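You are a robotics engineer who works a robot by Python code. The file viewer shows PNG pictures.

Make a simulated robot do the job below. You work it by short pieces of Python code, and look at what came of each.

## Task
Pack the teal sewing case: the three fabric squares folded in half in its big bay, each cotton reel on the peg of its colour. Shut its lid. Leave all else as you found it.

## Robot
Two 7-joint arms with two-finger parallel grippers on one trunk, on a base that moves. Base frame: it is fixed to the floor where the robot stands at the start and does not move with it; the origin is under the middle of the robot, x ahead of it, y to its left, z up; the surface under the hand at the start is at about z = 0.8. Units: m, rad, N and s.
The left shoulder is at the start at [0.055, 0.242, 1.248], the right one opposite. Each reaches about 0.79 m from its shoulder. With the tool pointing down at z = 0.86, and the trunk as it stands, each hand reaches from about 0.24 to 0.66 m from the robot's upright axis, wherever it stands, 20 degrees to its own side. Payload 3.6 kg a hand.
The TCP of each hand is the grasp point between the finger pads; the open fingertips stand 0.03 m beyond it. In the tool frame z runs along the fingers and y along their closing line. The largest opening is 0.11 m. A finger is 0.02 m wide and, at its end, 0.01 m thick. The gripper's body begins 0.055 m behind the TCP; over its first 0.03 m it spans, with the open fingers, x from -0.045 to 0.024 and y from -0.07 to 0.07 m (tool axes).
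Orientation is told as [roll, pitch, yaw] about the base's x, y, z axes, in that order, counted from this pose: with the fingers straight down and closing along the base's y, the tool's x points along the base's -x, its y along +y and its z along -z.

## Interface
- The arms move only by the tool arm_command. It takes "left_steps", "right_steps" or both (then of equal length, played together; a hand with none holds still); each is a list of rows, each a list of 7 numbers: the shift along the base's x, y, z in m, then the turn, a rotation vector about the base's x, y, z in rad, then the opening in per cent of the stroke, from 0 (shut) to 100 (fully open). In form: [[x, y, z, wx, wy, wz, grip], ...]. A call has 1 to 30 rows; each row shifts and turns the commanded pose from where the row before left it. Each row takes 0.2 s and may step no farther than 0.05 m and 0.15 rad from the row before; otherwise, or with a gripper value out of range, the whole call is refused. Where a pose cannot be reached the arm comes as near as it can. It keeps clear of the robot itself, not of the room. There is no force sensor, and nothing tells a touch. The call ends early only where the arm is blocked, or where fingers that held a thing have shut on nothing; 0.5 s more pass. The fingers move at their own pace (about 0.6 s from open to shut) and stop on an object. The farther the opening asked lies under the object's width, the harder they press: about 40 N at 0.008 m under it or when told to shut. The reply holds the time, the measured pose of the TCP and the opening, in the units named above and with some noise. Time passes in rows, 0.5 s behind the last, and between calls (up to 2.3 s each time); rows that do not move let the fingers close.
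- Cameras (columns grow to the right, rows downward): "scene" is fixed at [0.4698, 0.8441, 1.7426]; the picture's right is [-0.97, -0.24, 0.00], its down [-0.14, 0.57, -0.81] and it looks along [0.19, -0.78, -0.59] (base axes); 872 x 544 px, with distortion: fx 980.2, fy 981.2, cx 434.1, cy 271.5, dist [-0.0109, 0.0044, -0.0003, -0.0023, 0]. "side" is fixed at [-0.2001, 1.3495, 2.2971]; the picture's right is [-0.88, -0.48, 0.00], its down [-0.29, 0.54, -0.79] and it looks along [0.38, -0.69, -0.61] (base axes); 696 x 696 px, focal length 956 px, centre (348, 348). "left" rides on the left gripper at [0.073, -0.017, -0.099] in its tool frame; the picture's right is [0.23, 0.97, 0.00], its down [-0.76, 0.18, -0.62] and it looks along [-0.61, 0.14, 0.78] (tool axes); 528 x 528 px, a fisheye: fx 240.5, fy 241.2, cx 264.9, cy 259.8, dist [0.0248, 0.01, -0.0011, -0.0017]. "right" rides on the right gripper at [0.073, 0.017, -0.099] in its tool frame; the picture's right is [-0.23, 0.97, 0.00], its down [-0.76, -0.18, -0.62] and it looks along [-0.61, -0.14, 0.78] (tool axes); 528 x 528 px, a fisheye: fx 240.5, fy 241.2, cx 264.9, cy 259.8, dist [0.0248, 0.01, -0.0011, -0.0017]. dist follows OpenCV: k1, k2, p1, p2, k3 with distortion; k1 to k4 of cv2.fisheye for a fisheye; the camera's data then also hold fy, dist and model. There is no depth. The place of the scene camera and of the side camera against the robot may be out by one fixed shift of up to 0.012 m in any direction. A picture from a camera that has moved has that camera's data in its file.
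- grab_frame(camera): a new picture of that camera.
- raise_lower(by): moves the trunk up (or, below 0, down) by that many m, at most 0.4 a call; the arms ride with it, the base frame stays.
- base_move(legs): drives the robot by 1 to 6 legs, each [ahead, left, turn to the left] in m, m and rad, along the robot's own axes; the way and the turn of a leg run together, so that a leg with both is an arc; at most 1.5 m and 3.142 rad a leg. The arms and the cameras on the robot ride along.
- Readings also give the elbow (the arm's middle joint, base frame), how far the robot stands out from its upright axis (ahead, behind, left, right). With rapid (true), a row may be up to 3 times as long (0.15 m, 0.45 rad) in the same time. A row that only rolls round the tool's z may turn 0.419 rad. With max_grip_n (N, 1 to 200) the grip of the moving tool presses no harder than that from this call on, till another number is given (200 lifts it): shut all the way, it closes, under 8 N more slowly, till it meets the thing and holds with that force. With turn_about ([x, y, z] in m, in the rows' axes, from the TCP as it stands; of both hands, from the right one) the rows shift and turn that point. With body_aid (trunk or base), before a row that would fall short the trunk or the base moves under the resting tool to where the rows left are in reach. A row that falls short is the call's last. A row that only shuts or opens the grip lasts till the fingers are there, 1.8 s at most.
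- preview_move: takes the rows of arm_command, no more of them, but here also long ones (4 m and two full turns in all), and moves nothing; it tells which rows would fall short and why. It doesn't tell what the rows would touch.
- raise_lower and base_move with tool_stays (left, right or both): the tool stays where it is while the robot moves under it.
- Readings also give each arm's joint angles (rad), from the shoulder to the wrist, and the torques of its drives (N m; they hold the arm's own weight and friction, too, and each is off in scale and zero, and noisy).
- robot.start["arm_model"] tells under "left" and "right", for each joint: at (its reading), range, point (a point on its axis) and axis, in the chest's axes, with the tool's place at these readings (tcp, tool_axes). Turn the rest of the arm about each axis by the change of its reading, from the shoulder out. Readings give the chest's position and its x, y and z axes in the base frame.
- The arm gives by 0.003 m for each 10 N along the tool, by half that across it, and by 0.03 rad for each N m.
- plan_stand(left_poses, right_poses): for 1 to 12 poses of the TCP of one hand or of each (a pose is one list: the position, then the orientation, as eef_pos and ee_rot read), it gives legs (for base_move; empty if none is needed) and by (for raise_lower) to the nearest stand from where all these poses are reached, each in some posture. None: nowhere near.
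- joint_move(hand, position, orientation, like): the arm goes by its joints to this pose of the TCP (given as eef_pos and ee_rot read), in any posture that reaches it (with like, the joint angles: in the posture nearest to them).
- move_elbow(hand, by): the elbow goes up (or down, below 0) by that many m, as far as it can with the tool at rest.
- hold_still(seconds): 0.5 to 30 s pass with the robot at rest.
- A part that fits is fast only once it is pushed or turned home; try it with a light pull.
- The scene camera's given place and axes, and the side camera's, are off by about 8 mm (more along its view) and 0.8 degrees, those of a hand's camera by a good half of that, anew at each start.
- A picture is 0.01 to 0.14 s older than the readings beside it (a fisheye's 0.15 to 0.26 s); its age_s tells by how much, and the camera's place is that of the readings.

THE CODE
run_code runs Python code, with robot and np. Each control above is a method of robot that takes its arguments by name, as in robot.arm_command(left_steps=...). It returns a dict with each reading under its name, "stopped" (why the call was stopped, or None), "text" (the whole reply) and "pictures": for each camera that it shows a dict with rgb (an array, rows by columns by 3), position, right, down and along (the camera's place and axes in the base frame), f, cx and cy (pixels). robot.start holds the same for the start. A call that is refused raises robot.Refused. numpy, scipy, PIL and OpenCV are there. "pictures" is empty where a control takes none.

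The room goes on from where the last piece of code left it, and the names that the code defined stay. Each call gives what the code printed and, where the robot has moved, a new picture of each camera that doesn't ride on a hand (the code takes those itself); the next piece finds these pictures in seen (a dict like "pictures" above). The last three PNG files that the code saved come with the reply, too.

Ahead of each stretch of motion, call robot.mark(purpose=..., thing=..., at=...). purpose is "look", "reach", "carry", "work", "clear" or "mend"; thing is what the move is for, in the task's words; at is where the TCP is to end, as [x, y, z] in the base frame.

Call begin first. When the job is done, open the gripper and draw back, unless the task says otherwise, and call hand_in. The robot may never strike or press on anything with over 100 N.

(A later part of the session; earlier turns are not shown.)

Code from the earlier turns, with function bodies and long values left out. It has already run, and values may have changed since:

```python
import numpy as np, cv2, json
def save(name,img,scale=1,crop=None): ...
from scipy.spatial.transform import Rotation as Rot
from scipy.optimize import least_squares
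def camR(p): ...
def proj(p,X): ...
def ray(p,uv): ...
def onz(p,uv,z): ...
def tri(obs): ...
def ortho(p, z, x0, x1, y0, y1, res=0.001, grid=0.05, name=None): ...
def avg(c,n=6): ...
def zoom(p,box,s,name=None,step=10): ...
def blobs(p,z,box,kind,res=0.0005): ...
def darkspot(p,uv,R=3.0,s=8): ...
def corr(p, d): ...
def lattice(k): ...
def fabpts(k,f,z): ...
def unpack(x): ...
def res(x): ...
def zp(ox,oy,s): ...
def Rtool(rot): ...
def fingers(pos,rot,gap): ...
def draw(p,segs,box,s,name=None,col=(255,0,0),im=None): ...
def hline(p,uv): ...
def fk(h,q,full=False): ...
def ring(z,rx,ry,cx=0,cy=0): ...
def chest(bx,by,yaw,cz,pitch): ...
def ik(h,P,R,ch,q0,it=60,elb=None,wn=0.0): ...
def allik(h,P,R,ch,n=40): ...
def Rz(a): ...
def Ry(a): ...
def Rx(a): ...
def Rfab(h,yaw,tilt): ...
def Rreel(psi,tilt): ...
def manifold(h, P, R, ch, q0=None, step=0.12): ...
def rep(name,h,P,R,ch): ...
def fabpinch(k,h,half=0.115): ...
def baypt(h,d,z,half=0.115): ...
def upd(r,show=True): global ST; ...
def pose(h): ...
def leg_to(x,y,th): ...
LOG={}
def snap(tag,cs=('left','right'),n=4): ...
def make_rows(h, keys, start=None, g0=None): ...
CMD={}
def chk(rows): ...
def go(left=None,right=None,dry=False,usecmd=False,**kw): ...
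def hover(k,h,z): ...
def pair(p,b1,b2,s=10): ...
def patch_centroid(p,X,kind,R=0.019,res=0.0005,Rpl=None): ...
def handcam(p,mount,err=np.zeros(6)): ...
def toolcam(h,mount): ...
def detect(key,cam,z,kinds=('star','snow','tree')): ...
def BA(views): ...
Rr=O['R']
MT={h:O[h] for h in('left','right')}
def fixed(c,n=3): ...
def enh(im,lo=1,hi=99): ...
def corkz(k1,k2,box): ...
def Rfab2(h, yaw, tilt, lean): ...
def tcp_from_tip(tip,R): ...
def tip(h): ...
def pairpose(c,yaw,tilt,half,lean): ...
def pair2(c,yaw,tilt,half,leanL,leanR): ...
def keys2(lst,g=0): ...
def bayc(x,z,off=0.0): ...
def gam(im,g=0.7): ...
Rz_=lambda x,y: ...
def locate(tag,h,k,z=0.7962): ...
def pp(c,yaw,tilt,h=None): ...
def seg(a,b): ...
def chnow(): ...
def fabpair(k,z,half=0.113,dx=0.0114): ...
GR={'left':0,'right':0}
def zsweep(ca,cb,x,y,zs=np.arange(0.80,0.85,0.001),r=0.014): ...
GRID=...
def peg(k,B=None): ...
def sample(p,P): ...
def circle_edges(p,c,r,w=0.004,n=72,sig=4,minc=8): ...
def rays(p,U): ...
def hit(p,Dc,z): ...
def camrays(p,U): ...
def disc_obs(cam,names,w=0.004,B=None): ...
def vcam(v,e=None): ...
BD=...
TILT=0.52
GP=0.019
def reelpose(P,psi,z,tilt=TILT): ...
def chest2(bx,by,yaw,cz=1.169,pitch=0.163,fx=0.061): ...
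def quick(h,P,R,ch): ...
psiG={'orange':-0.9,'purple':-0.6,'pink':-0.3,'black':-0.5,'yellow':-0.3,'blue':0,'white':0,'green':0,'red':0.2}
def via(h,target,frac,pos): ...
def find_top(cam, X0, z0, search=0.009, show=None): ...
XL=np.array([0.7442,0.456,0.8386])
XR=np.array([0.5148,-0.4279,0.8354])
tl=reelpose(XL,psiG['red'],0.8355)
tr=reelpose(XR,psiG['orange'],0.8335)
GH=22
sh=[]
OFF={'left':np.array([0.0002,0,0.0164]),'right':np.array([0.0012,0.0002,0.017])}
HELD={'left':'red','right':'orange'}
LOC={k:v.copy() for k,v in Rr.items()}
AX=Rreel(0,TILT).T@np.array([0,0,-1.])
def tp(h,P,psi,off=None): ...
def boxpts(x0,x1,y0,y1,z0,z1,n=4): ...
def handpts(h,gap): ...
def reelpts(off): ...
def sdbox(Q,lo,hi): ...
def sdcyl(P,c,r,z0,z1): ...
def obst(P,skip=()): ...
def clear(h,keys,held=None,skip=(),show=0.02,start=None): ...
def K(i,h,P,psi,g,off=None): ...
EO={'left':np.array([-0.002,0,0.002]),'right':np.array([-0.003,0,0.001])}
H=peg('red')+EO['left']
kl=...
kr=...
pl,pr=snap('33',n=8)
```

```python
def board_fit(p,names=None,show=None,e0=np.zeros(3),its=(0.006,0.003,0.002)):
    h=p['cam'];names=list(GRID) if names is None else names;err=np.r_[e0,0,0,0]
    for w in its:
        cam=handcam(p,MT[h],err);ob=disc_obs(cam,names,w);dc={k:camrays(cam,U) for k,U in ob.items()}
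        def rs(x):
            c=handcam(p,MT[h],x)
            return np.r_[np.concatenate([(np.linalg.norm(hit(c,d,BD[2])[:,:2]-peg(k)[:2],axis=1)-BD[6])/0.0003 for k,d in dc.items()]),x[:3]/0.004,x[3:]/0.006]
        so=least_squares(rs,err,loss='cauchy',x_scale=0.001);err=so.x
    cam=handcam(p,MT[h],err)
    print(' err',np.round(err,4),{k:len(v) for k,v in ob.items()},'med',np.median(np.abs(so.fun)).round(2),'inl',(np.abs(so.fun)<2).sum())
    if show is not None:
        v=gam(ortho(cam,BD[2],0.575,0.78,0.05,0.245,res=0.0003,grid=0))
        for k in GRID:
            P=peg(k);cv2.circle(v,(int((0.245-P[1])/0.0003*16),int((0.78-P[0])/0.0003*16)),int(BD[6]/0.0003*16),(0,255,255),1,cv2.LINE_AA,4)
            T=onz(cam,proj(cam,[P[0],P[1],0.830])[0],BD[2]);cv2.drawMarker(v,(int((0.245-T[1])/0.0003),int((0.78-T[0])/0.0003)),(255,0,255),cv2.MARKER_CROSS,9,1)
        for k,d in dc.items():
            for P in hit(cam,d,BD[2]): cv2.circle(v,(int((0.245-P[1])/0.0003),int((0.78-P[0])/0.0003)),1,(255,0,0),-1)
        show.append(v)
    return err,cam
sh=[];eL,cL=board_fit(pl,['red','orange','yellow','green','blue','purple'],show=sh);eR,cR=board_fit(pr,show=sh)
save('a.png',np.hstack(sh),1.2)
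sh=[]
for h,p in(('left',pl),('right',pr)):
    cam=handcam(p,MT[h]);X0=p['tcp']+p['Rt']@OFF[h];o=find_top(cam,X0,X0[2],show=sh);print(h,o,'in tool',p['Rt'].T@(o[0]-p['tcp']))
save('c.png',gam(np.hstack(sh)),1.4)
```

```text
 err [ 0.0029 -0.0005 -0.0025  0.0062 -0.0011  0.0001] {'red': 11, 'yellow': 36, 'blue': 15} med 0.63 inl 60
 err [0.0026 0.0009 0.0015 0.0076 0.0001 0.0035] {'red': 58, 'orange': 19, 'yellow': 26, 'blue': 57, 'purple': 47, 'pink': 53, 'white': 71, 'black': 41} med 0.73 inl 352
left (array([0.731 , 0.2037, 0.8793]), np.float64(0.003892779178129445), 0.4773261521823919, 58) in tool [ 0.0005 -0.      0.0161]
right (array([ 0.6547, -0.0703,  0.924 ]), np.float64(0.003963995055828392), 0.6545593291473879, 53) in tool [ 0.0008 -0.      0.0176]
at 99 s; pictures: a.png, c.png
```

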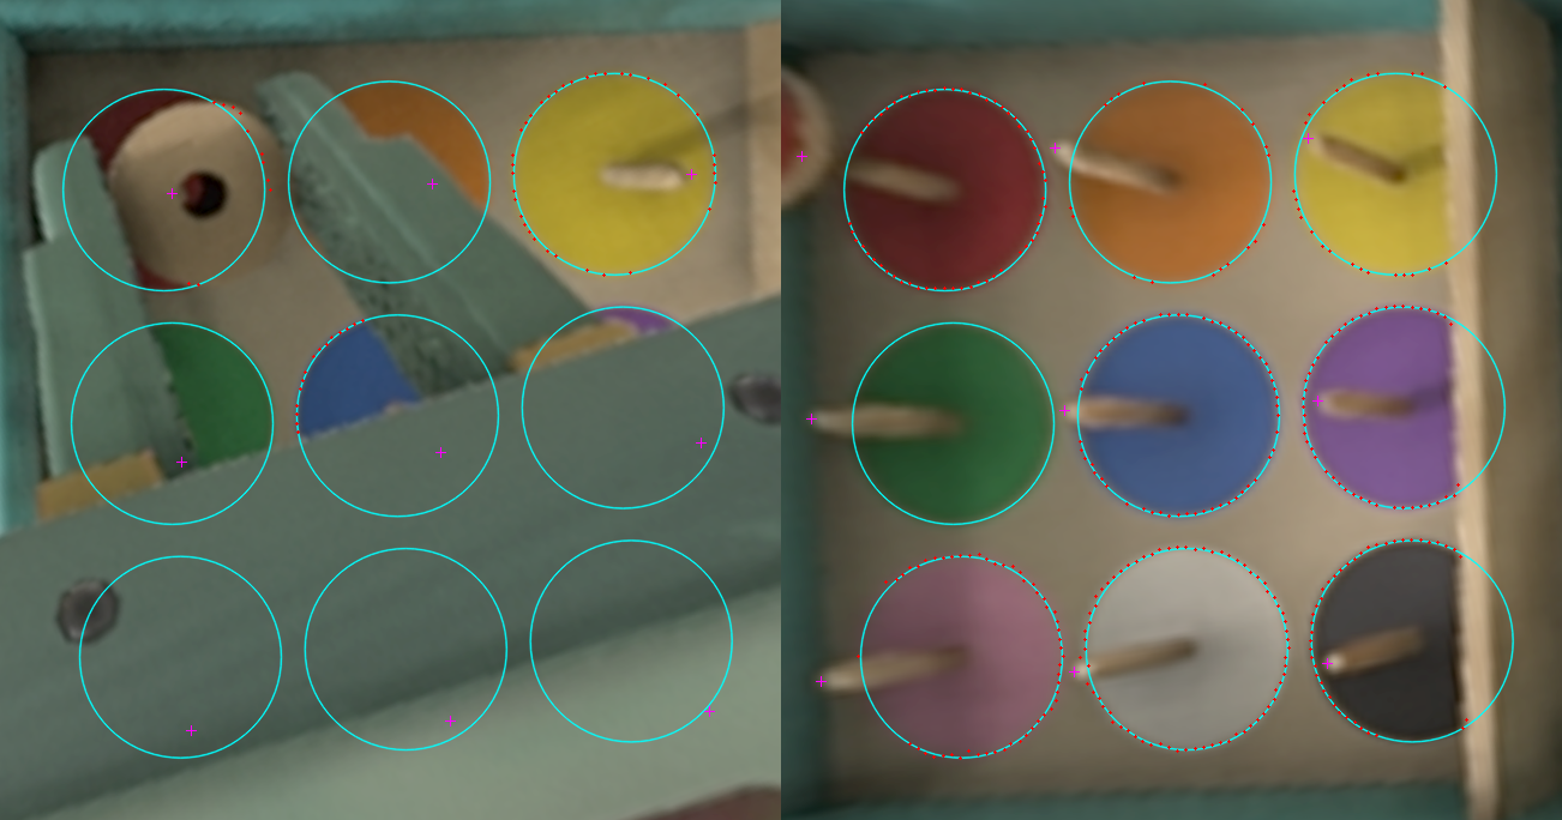

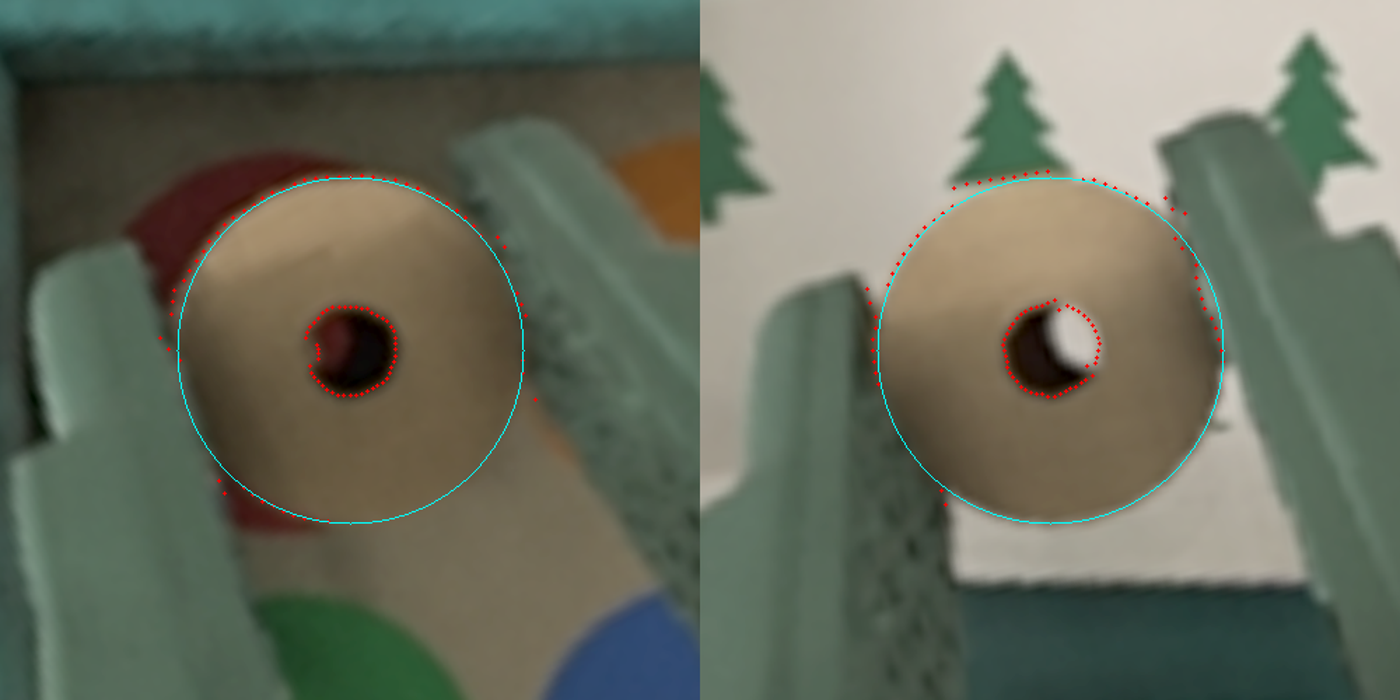

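```python
def hand_sd(Q,gap,off):
    g=gap/2;d=[sdbox(Q,[-.045,-.07,-.2],[.0245,.07,-.055])]
    for s in(1,-1):
        y=sorted([s*g,s*(g+.010)]);d.append(sdbox(Q,[-.0105,y[0],.0],[.0105,y[1],.032]))
        y=sorted([s*g,s*(g+.016)]);d.append(sdbox(Q,[-.012,y[0],-.06],[.012,y[1],.006]))
    if off is not None:
        a=(Q-off)@AX;rr=np.linalg.norm(Q-off-np.outer(a,AX),axis=1);d.append(np.maximum(rr-.015,np.maximum(-a,a-.039)))
    return np.min(d,0)
def visible(cam,p,err,P,off,m=0.002):
    Rt=Rot.from_rotvec(err[3:]).as_matrix()@p['Rt'];tcp=p['tcp']+err[:3];o=np.array(cam['position'])
    t=np.linspace(0.02,0.9,70);S=(P[:,None,:]+(o-P)[:,None,:]*t[None,:,None]).reshape(-1,3)
    ob=obst(S,skip=[k for k in HELD.values() if k]);ob.pop('wall');ob.pop('lid')
    d=np.minimum(np.min(list(ob.values()),0),hand_sd((S-tcp)@Rt,p['gap'],off))
    return d.reshape(len(P),-1).min(1)>m
def disc_obs2(cam,p,err,w,off):
    out={}
    for k in GRID:
        e=circle_edges(cam,peg(k),BD[6],w,n=96,minc=10)
        if len(e)<5: continue
        U=np.array([x[0] for x in e]);P=hit(cam,camrays(cam,U),BD[2]);ok=visible(cam,p,err,P,off)
        if ok.sum()>=4: out[k]=U[ok]
    return out
def board_fit(p,show=None,e0=np.zeros(6),its=(0.005,0.003,0.002,0.002),held=True):
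    h=p['cam'];err=np.array(e0,float)
    for w in its:
        cam=handcam(p,MT[h],err);ob=disc_obs2(cam,p,err,w,OFF[h] if held else None);dc={k:camrays(cam,U) for k,U in ob.items()}
        def rs(x):
            c=handcam(p,MT[h],x)
            return np.r_[np.concatenate([(np.linalg.norm(hit(c,d,BD[2])[:,:2]-peg(k)[:2],axis=1)-BD[6])/0.0003 for k,d in dc.items()]),x[:3]/0.004,x[3:]/0.005]
        so=least_squares(rs,err,loss='cauchy',x_scale=0.001);err=so.x
    cam=handcam(p,MT[h],err)
    print(' err',np.round(err,4),{k:len(v) for k,v in ob.items()},'med',np.median(np.abs(so.fun)).round(2),'inl',(np.abs(so.fun)<2).sum())
    if show is not None:
        v=gam(ortho(cam,BD[2],0.575,0.78,0.05,0.245,res=0.0003,grid=0))
        for k in GRID:
            P=peg(k);cv2.circle(v,(int((0.245-P[1])/0.0003*16),int((0.78-P[0])/0.0003*16)),int(BD[6]/0.0003*16),(0,255,255),1,cv2.LINE_AA,4)
            T=onz(cam,proj(cam,[P[0],P[1],0.828])[0],BD[2]);cv2.drawMarker(v,(int((0.245-T[1])/0.0003),int((0.78-T[0])/0.0003)),(255,0,255),cv2.MARKER_CROSS,9,1)
        for k,d in dc.items():
            for P in hit(cam,d,BD[2]): cv2.circle(v,(int((0.245-P[1])/0.0003),int((0.78-P[0])/0.0003)),1,(255,0,0),-1)
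        show.append(v)
    return err,cam
def holeview(cam,T,Bt,pg=None,g=0.55):
    v=gam(ortho(cam,T[2],T[0]-0.008,T[0]+0.008,T[1]-0.008,T[1]+0.008,res=0.00004,grid=0),g)[:400,:400].copy()
    a=np.arange(40)*np.pi/20
    for c,rr,col in((T,.0039,(0,255,255)),(Bt,.0039,(255,255,0)))+(((np.r_[pg[:2],0.824],.003,(255,0,255)),) if pg is not None else ()):
        for P in hit(cam,camrays(cam,proj(cam,c+rr*np.c_[np.cos(a),np.sin(a),0*a])),T[2]): cv2.circle(v,(int((T[1]+0.008-P[1])/0.00004),int((T[0]+0.008-P[0])/0.00004)),1,col,-1)
    return v
def assess(p,k,sh,sh2,e0=np.zeros(6)):
    h=p['cam'];err,cam=board_fit(p,sh,e0)
    Rt=Rot.from_rotvec(err[3:]).as_matrix()@p['Rt'];T=p['tcp']+err[:3]+Rt@OFF[h]
    ei=circle_edges(cam,T,0.004,0.002,n=48,minc=25);Pi=hit(cam,camrays(cam,[e[0] for e in ei]),T[2])[:,:2]
    so=least_squares(lambda x:np.r_[(np.linalg.norm(Pi-x[:2],axis=1)-x[2])/0.00015,(x[2]-.00385)/.00005],np.r_[T[:2],.0039],loss='cauchy',x_scale=.001)
    d=so.x[:2]-T[:2];T[:2]=so.x[:2];Bt=T+0.039*Rt@AX
    print(' ',k,'top',T,'slip',d,'bottom',Bt,'peg-bottom',(peg(k)-Bt)[:2],'peg-top',(peg(k)-T)[:2])
    sh2.append(holeview(cam,T,Bt,peg(k)));return err,cam,T,Bt
sh=[];s2=[];aL=assess(pl,'red',sh,s2);aR=assess(pr,'orange',sh,s2)
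save('a.png',np.hstack(sh),1.2);save('c.png',np.hstack(s2),1.4)
```

```text
err [ 0.0033  0.     -0.002   0.0031  0.0011 -0.0014] {'red': 15, 'orange': 26, 'yellow': 70, 'green': 23, 'blue': 15} med 0.48 inl 152
  red top [0.7342 0.2036 0.8768] slip [ 0. -0.] bottom [0.734  0.2038 0.8378] peg-bottom [-0.0014  0.0003] peg-top [-0.0016  0.0005]
 err [0.0025 0.0009 0.0021 0.0062 0.0002 0.0033] {'red': 87, 'orange': 96, 'yellow': 62, 'green': 90, 'blue': 95, 'purple': 62, 'pink': 39, 'white': 95, 'black': 62} med 0.8 inl 616
  orange top [ 0.6572 -0.0695  0.9269] slip [-0. -0.] bottom [ 0.6574 -0.0692  0.8879] peg-bottom [0.0772 0.217 ] peg-top [0.0773 0.2173]
at 99 s; pictures: a.png, c.png
```

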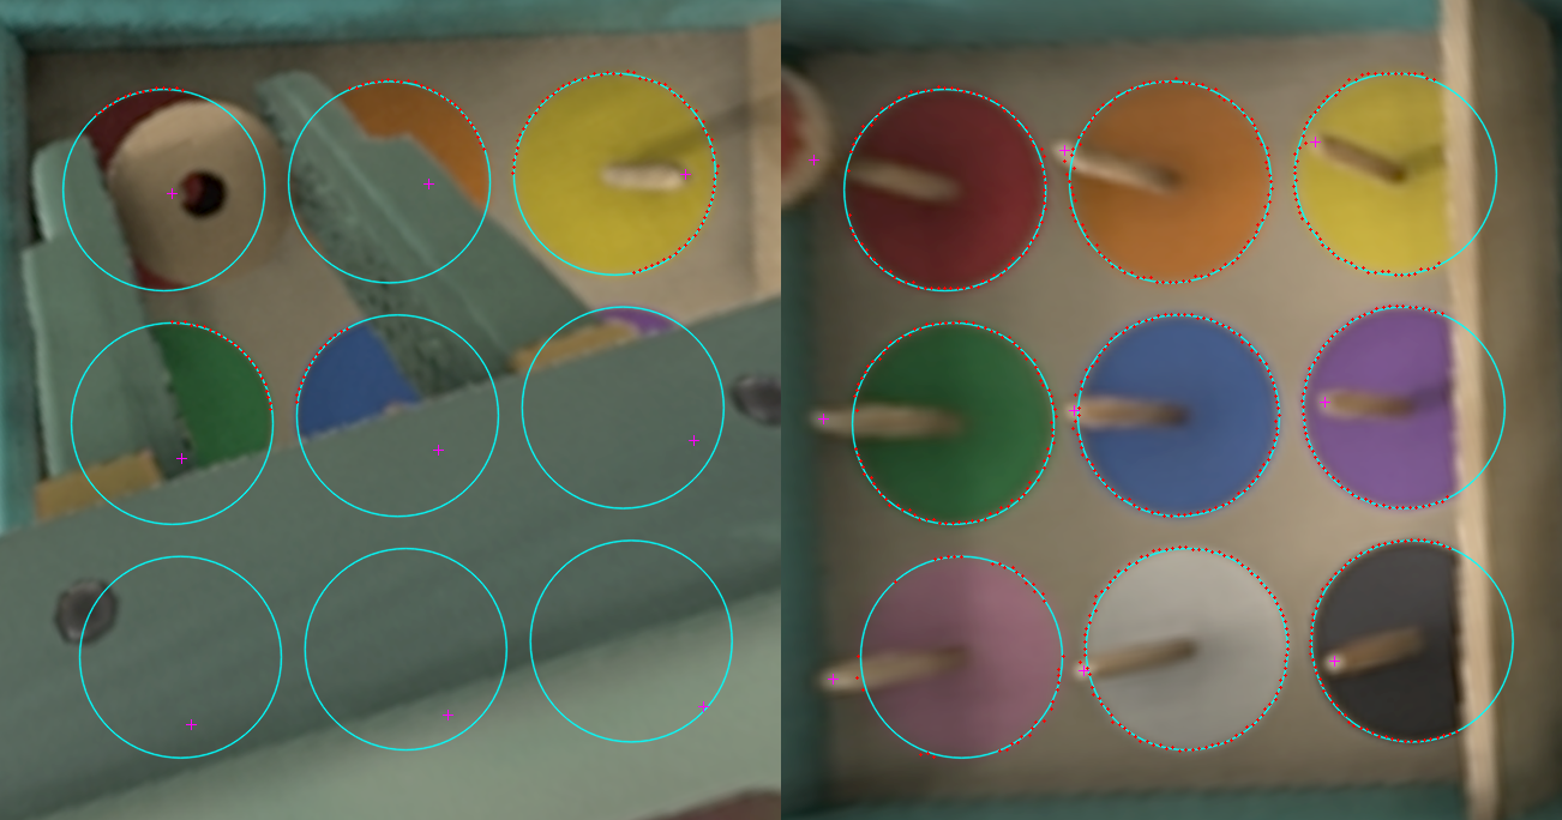

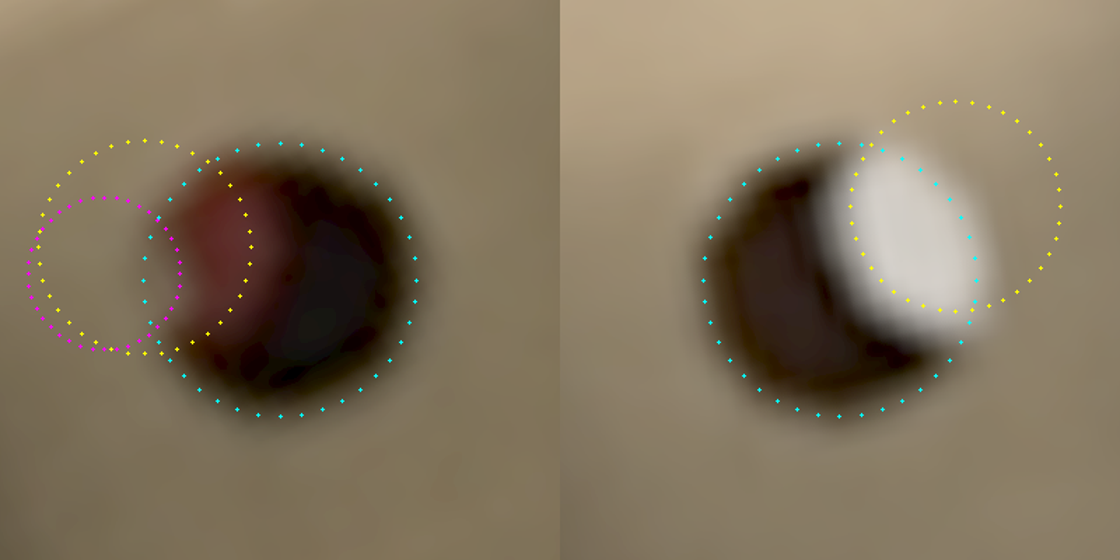

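```python
def seatkeys(h,k,a,above=0.001,n=5):
    err,cam,T,Bt=a;d=np.r_[(peg(k)-(0.7*Bt+0.3*T))[:2],0];p,R=CMD[h];dz=BD[2]+0.039+above-T[2]
    return [(1,p+d*0.8+[0,0,-0.002],R,GH),(2,p+d+[0,0,-0.007],R,GH),(n,p+d+[0,0,dz],R,GH)]
def clear_at(h,p,R,g,err,skip=()):
    o={}
    for n,X in handpts(h,g*0.0011).items():
        for k,d in obst(p+err[:3]+X@R.T,tuple(skip)+tuple(k for k in HELD.values() if k)).items():
            if d.min()<0.012: o[n,k]=round(float(d.min()),4)
    return o
kl=seatkeys('left','red',aL,0.0015)
print(clear_at('left',kl[-1][1],kl[-1][2],26,aL[0]),clear_at('left',kl[-1][1],kl[-1][2],31,aL[0]))
robot.mark(purpose='carry',thing='red reel onto the red peg',at=[float(v) for v in kl[-1][1]])
r=go(kl,None,usecmd=True)
pl,pr=snap('34',n=8)
sh=[];s2=[];bL=assess(pl,'red',sh,s2,aL[0])
save('a.png',np.hstack([pl['rgb'],pr['rgb']]),1.5);save('c.png',np.hstack([cv2.resize(sh[0],(600,630)),cv2.resize(s2[0],(630,630))]))
```

```text
{('finger', 'leftw'): 0.0041} {('finger', 'leftw'): 0.0016}
{'left_steps': (5, np.float64(0.0111), np.float64(0.0))}
stopped: None | t 100.8 | base [0.0945, 0.1363, 0.054] chest [0.1554, 0.1407, 1.1692] 0.164 out [0.66, 0.31, 0.31, 0.56]
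  left [0.7219, 0.2021, 0.8586] [-0.002, 0.517, -2.844] gap 0.0288 q [1.61, 0.08, -1.87, 1.17, -2.51, 1.39, 1.16] el [0.472, 0.396, 1.119] tq [18.29, -0.21, 5.85, -0.23, -0.41, -0.29, -0.01]
  right [0.6461, -0.0743, 0.939] [0.0, 0.522, -2.745] gap 0.0279 q [1.52, 1.02, -1.51, 1.99, -2.42, 1.29, 0.36] el [0.3829, -0.341, 1.128] tq [14.6, 1.37, 8.47, 1.52, -0.33, -0.33, -0.14]
{"left joints allow a turn about the tool's z of": [4.363, -1.92]} []
 err [ 0.0033 -0.0009 -0.0014  0.0066  0.007   0.0012] {'red': 29, 'orange': 41, 'yellow': 79, 'green': 17, 'blue': 4} med 0.34 inl 175
  red top [0.733  0.2037 0.843 ] slip [ 0. -0.] bottom [0.7326 0.204  0.804 ] peg-bottom [-0.      0.0001] peg-top [-0.0004  0.0004]
at 101 s; pictures: scene, side, a.png, c.png
```

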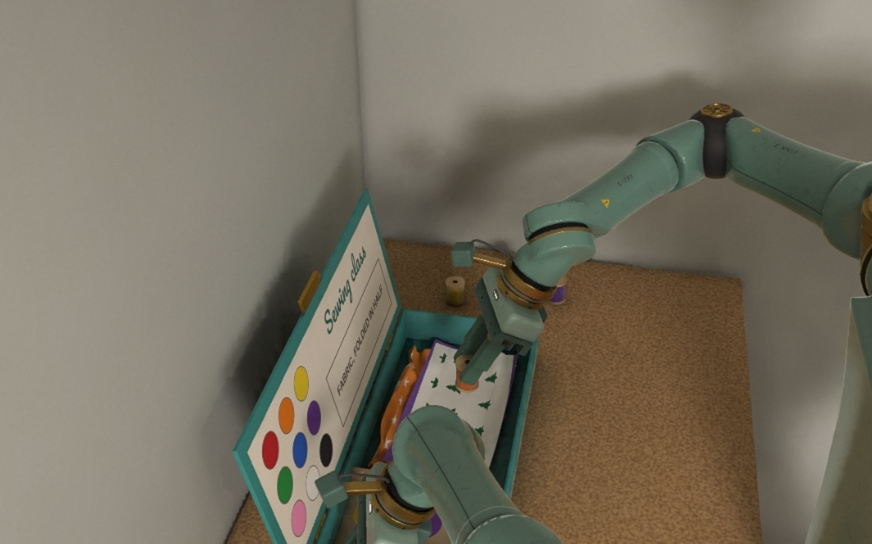

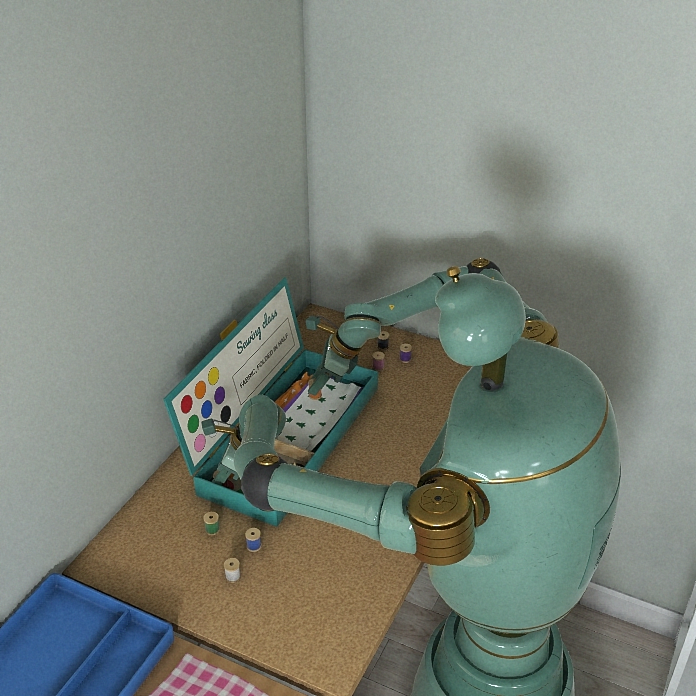

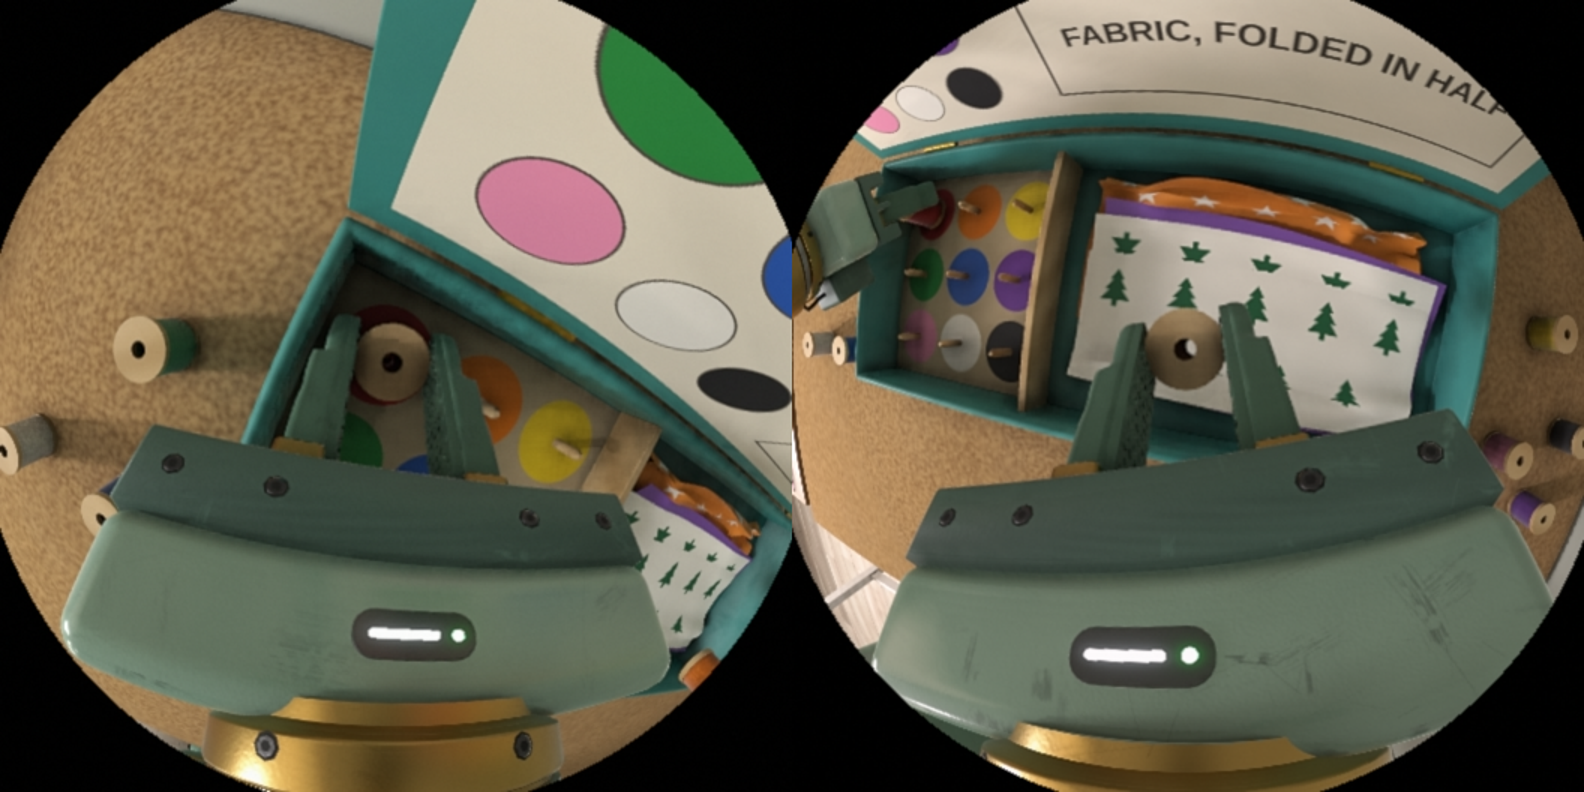

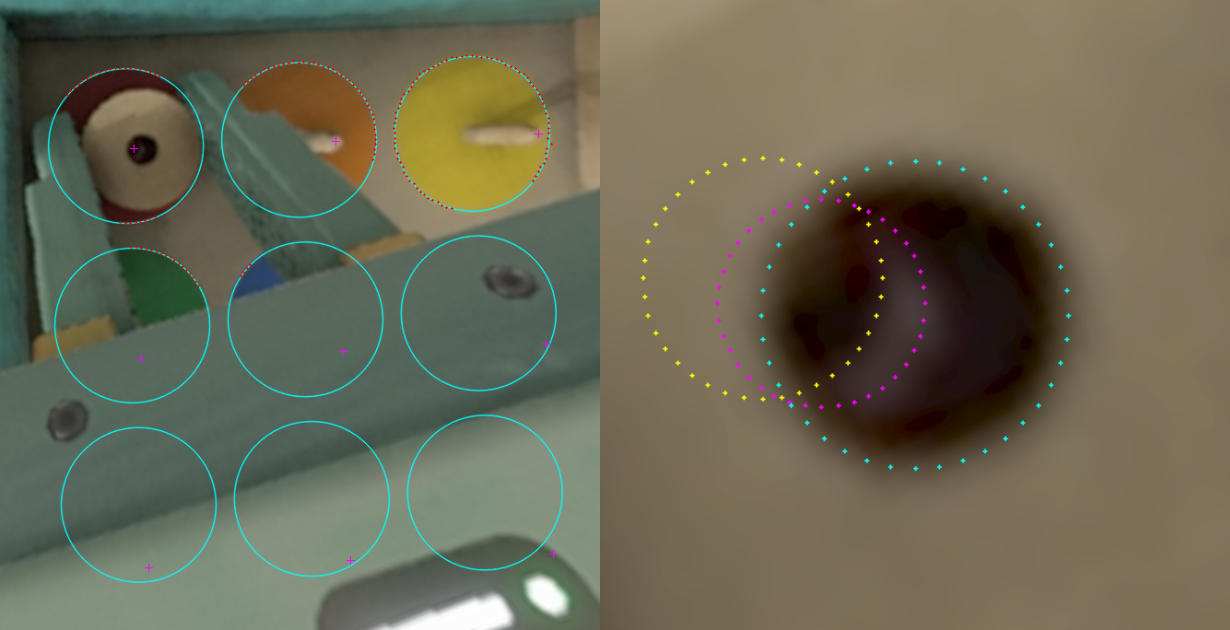

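```python
def cur(h): p,R=CMD[h];return p+R@OFF[h],float(np.arctan2(R[1,2],R[0,2]))
def hh(kl,kr):
    # least distance between the two hands along the rows
    from scipy.spatial import cKDTree
    T={}
    for h,k in(('left',kl),('right',kr)):
        p,R=CMD[h];T[h]=[]
        for w in make_rows(h,k,start=CMD[h]):
            p=p+np.array(w[:3]);R=Rot.from_rotvec(w[3:6]).as_matrix()@R
            T[h].append(p+np.vstack(list(handpts(h,.046).values())+[boxpts(-.075,-.04,-.03,.03,-.14,-.07)])@R.T)
    d=[cKDTree(a).query(b)[0].min() for a,b in zip(T['left'],T['right'])];print('hand-hand',round(min(d),3),'at row',int(np.argmin(d))+1)
G0=np.array([0,0,GP])
Pl,psl=cur('left');Pr,psr=cur('right')
psiG['green']=-0.2
Xg=LOC['green']+[-0.003,0,0.002]
kl=[(2,*CMD['left'],31),K(4,'left',Pl+[0,0,0.03],psl,31),K(6,'left',Pl+[-0.006,0.02,0.058],psl-0.08,36),K(9,'left',Xg+[0.004,-0.012,0.056],psiG['green']+0.06,42,G0),K(12,'left',Xg+[0,0,0.036],psiG['green'],42,G0)]
H=peg('orange')+[-0.002,-0.0005,0];H[2]=0.875
kr=[(3,*CMD['right'],GH),K(9,'right',H+[-0.006,-0.016,0.03],0.54,GH),K(12,'right',H,0.55,GH)]
LOC['red']=peg('red')+[0,0,0.039]
clear('left',kl,False);clear('right',kr,True);hh(kl,kr)
go(kl,kr,usecmd=True,dry=True)
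```

```text
left clearances {('finger', 'leftw'): (0.0015, 4), ('finger', 'back'): (0.0168, 4)}
right clearances {('finger', 'back'): (0.0146, 12)}
hand-hand 0.046 at row 8
{'left_steps': (12, np.float64(0.0356), np.float64(0.153)), 'right_steps': (12, np.float64(0.0501), np.float64(0.033))}
PREVIEW: every row is in reach
at 101 s; pictures: scene, side
```

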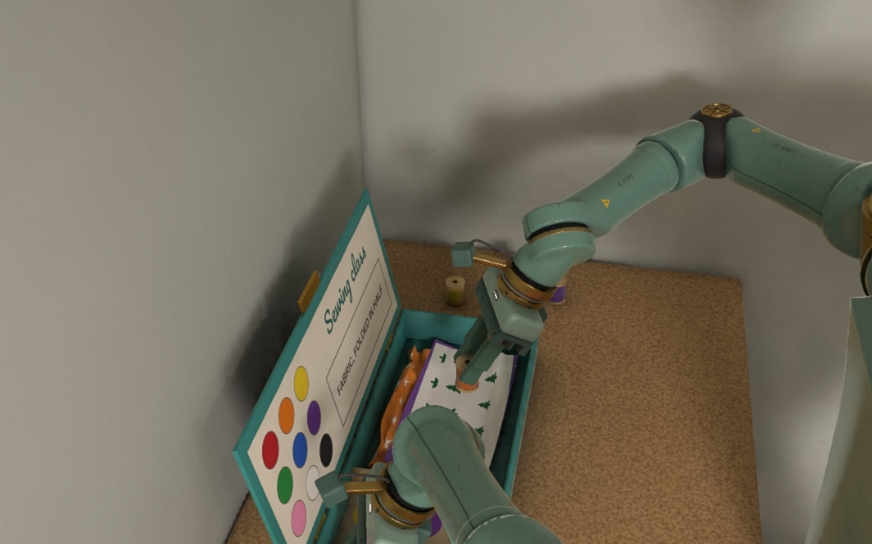

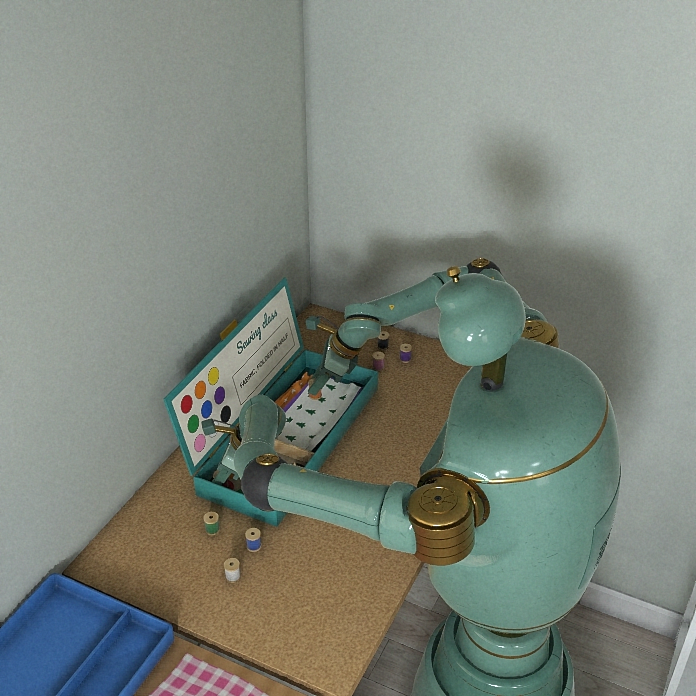

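```python
H[2]=0.877
kl=[(2,*CMD['left'],31),K(4,'left',Pl+[0,-0.0005,0.03],psl,31),K(6,'left',Pl+[-0.006,0.02,0.058],psl-0.08,36),K(10,'left',Xg+[0.003,-0.008,0.054],psiG['green']+0.04,42,G0),K(13,'left',Xg+[0,0,0.036],psiG['green'],42,G0)]
kr=[(3,*CMD['right'],GH),K(10,'right',H+[-0.006,-0.016,0.028],0.54,GH),K(13,'right',H,0.55,GH)]
clear('left',kl,False);clear('right',kr,True);hh(kl,kr)
robot.mark(purpose='carry',thing='orange reel to its peg (left hand lets go of red, goes to green reel)',at=[float(v) for v in kr[-1][1]])
r=go(kl,kr,usecmd=True)
if r is not None: HELD['left']=None
def look(tag,hp,kp,hg,kg,e0=np.zeros(6),eo=None):
    pl,pr=snap(tag,n=8);P={'left':pl,'right':pr};sh=[];s2=[];s3=[];a=X=None
    save('a.png',np.hstack([pl['rgb'],pr['rgb']]),1.5)
    if hp: a=assess(P[hp],kp,sh,s2,e0)
    if hg:
        p=P[hg];X0=(LOC[kg]+EO[hg]) if HELD[hg] is None else p['tcp']+p['Rt']@G0+[0,0,0.002]
        o=find_top(handcam(p,MT[hg]),X0,X0[2],show=s3);X=o[0];print(' ',kg,o,'in tool',p['Rt'].T@(X-p['tcp']))
    save('c.png',np.hstack([cv2.resize(v,(520,540) if i==0 and hp else (540,540)) for i,v in enumerate(sh+s2+s3)]))
    return a,X
aR,Xg=look('35','right','orange','left','green')
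```

```text
left clearances {('finger', 'leftw'): (0.0015, 2), ('finger', 'back'): (0.0168, 4)}
right clearances {('finger', 'back'): (0.0156, 13)}
hand-hand 0.053 at row 13
{'left_steps': (13, np.float64(0.028), np.float64(0.12)), 'right_steps': (13, np.float64(0.0432), np.float64(0.029))}
stopped: None | t 104.5 | base [0.0945, 0.1363, 0.054] chest [0.1555, 0.141, 1.1691] 0.164 out [0.66, 0.31, 0.47, 0.37]
  left [0.6732, 0.3097, 0.8891] [0.0, 0.52, 2.941] gap 0.0458 q [1.69, 0.62, -1.87, 1.72, -2.44, 1.13, 0.79] el [0.4241, 0.554, 1.1461] tq [17.46, -0.52, 7.04, 0.5, -0.36, -0.28, 0.09]
  right [0.7244, 0.1424, 0.891] [0.002, 0.517, -2.592] gap 0.0279 q [1.48, 0.3, -1.52, 1.33, -2.45, 1.24, 0.29] el [0.4861, -0.1479, 1.0881] tq [20.58, 0.52, 7.6, 2.38, -0.34, -0.31, -0.12]
{"left joints allow a turn about the tool's z of": [4.363, -2.618], "right joints allow a turn about the tool's z of": [2.967, -3.665]} []
 err [ 0.002   0.0013  0.0018  0.0134 -0.0008  0.0041] {'red': 34, 'orange': 8, 'yellow': 47, 'green': 30, 'blue': 30, 'pink': 8} med 0.34 inl 160
  orange top [0.7345 0.1487 0.8787] slip [-0.0001  0.    ] bottom [0.7344 0.1491 0.8397] peg-bottom [ 0.0001 -0.0013] peg-top [ 0.0001 -0.0009]
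  green (array([0.6833, 0.3076, 0.8381]), np.float64(0.00368535308242735), 0.42452095818239166, 95) in tool [-0.0164  0.0001  0.0494]
at 105 s; pictures: scene, side, a.png, c.png
```

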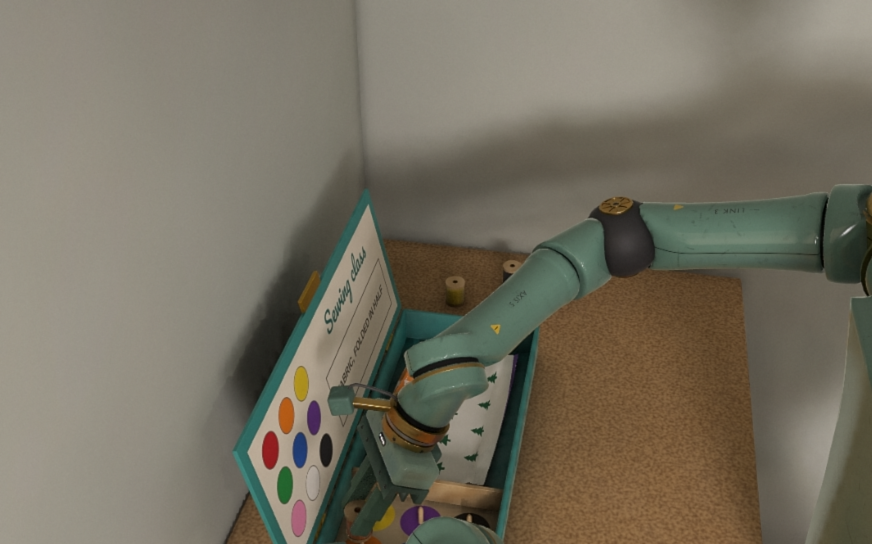

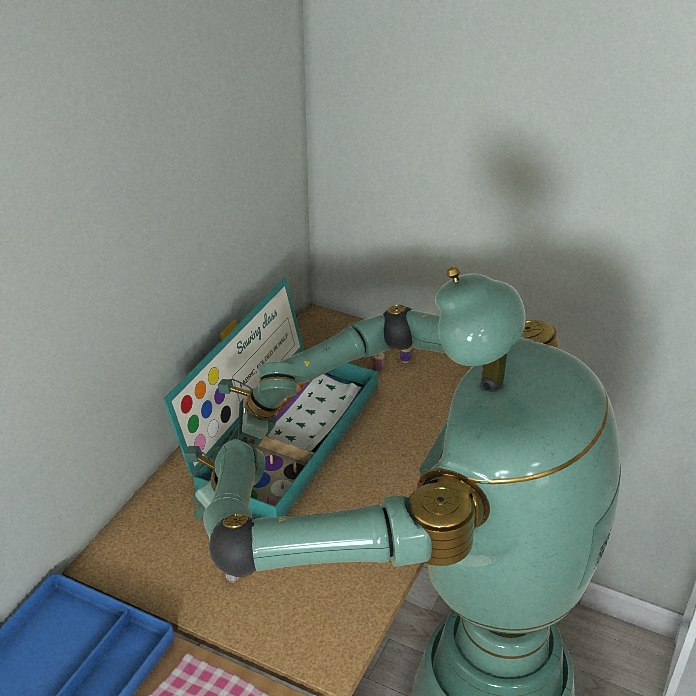

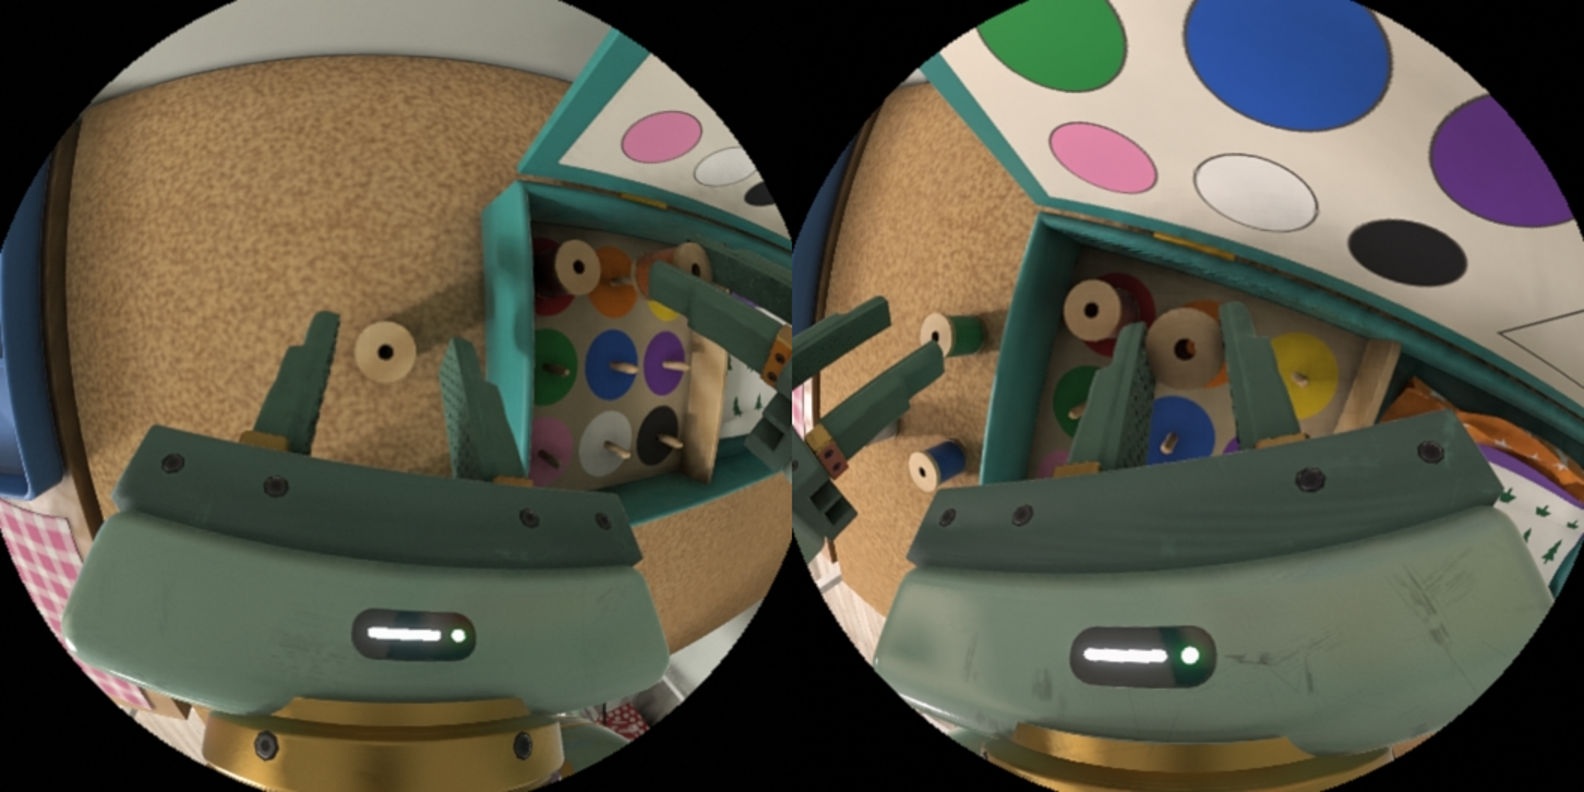

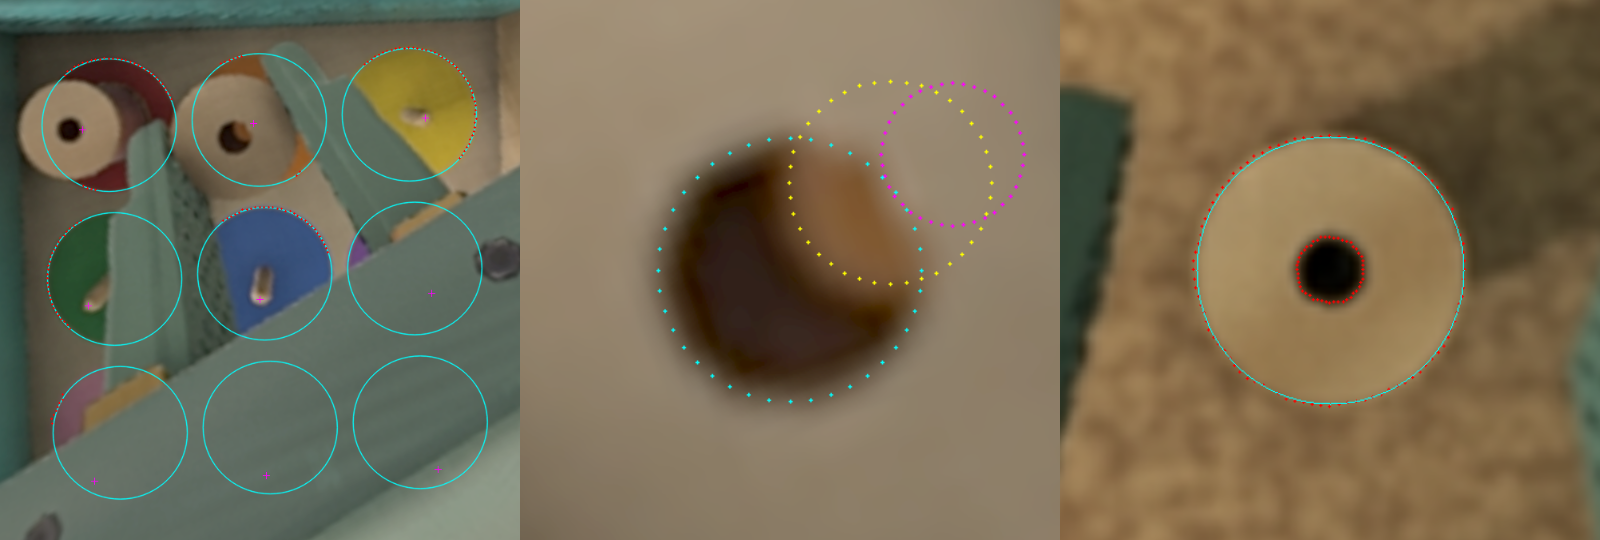

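```python
def graspkeys(h,k,X,z=None):
    z=X[2]-0.0025 if z is None else z;t=reelpose(X,psiG[k],z)
    return [(4,*t,42),(5,*t,40),(7,*t,GH)]
def phaseB(tag,hp,kp,a,hg,kg,X,above=0.0008,z=None):
    ks={'left':None,'right':None}
    if hp:
        ks[hp]=seatkeys(hp,kp,a,above,n=6 if hg else 5)
        if hg: ks[hp].append((7,*ks[hp][-1][1:]))
        print(clear_at(hp,ks[hp][-1][1],ks[hp][-1][2],31,a[0]))
        robot.mark(purpose='carry',thing='%s reel onto the %s peg'%(kp,kp)+(' (other hand grips the %s reel)'%kg if hg else ''),at=[float(v) for v in ks[hp][-1][1]])
    if hg:
        ks[hg]=graspkeys(hg,kg,X,z);clear(hg,ks[hg],False,skip=(kg,))
        if not hp: robot.mark(purpose='reach',thing='%s reel'%kg,at=[float(v) for v in ks[hg][-1][1]])
    r=go(ks['left'],ks['right'],usecmd=True)
    if r is None: return
    if hg: HELD[hg]=kg
    b,X=look(tag,hp,kp,hg,kg,a[0] if hp else None)
    if hg:
        p=LOG[tag,hg];OFF[hg]=p['Rt'].T@(X-p['tcp'])
    return b
bR=phaseB('36','right','orange',aR,'left','green',Xg)
```

```text
{('finger', 'back'): 0.0097, ('finger', 'red'): 0.0108}
left clearances {}
{'left_steps': (7, np.float64(0.0126), np.float64(0.0)), 'right_steps': (7, np.float64(0.0098), np.float64(0.0))}
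stopped: None | t 106.6 | base [0.0945, 0.1363, 0.054] chest [0.1554, 0.1409, 1.1691] 0.164 out [0.66, 0.31, 0.47, 0.36]
  left [0.6746, 0.3094, 0.8514] [0.0, 0.519, 2.943] gap 0.0279 q [1.61, 0.59, -1.87, 1.66, -2.5, 1.07, 0.82] el [0.4252, 0.548, 1.1231] tq [17.37, -0.2, 6.74, 0.66, -0.42, -0.39, 0.09]
  right [0.7248, 0.1411, 0.8543] [0.002, 0.515, -2.59] gap 0.0279 q [1.41, 0.28, -1.53, 1.28, -2.47, 1.17, 0.3] el [0.481, -0.1421, 1.0678] tq [20.94, 0.42, 7.48, 2.66, -0.26, -0.26, -0.14]
{"left joints allow a turn about the tool's z of": [4.363, -2.618], "right joints allow a turn about the tool's z of": [2.967, -3.665]} []
 err [0.0023 0.0024 0.0009 0.0123 0.0001 0.0026] {'red': 40, 'orange': 33, 'yellow': 41, 'green': 48, 'blue': 18} med 0.25 inl 185
  orange top [0.7351 0.1485 0.841 ] slip [-0.0001  0.    ] bottom [0.7349 0.1488 0.802 ] peg-bottom [-0.0004 -0.001 ] peg-top [-0.0005 -0.0007]
  green (array([0.6834, 0.3076, 0.8373]), np.float64(0.003855852114224211), 0.351822423673273, 63) in tool [ 0.0008 -0.      0.0167]
at 107 s; pictures: scene, side, a.png, c.png
```

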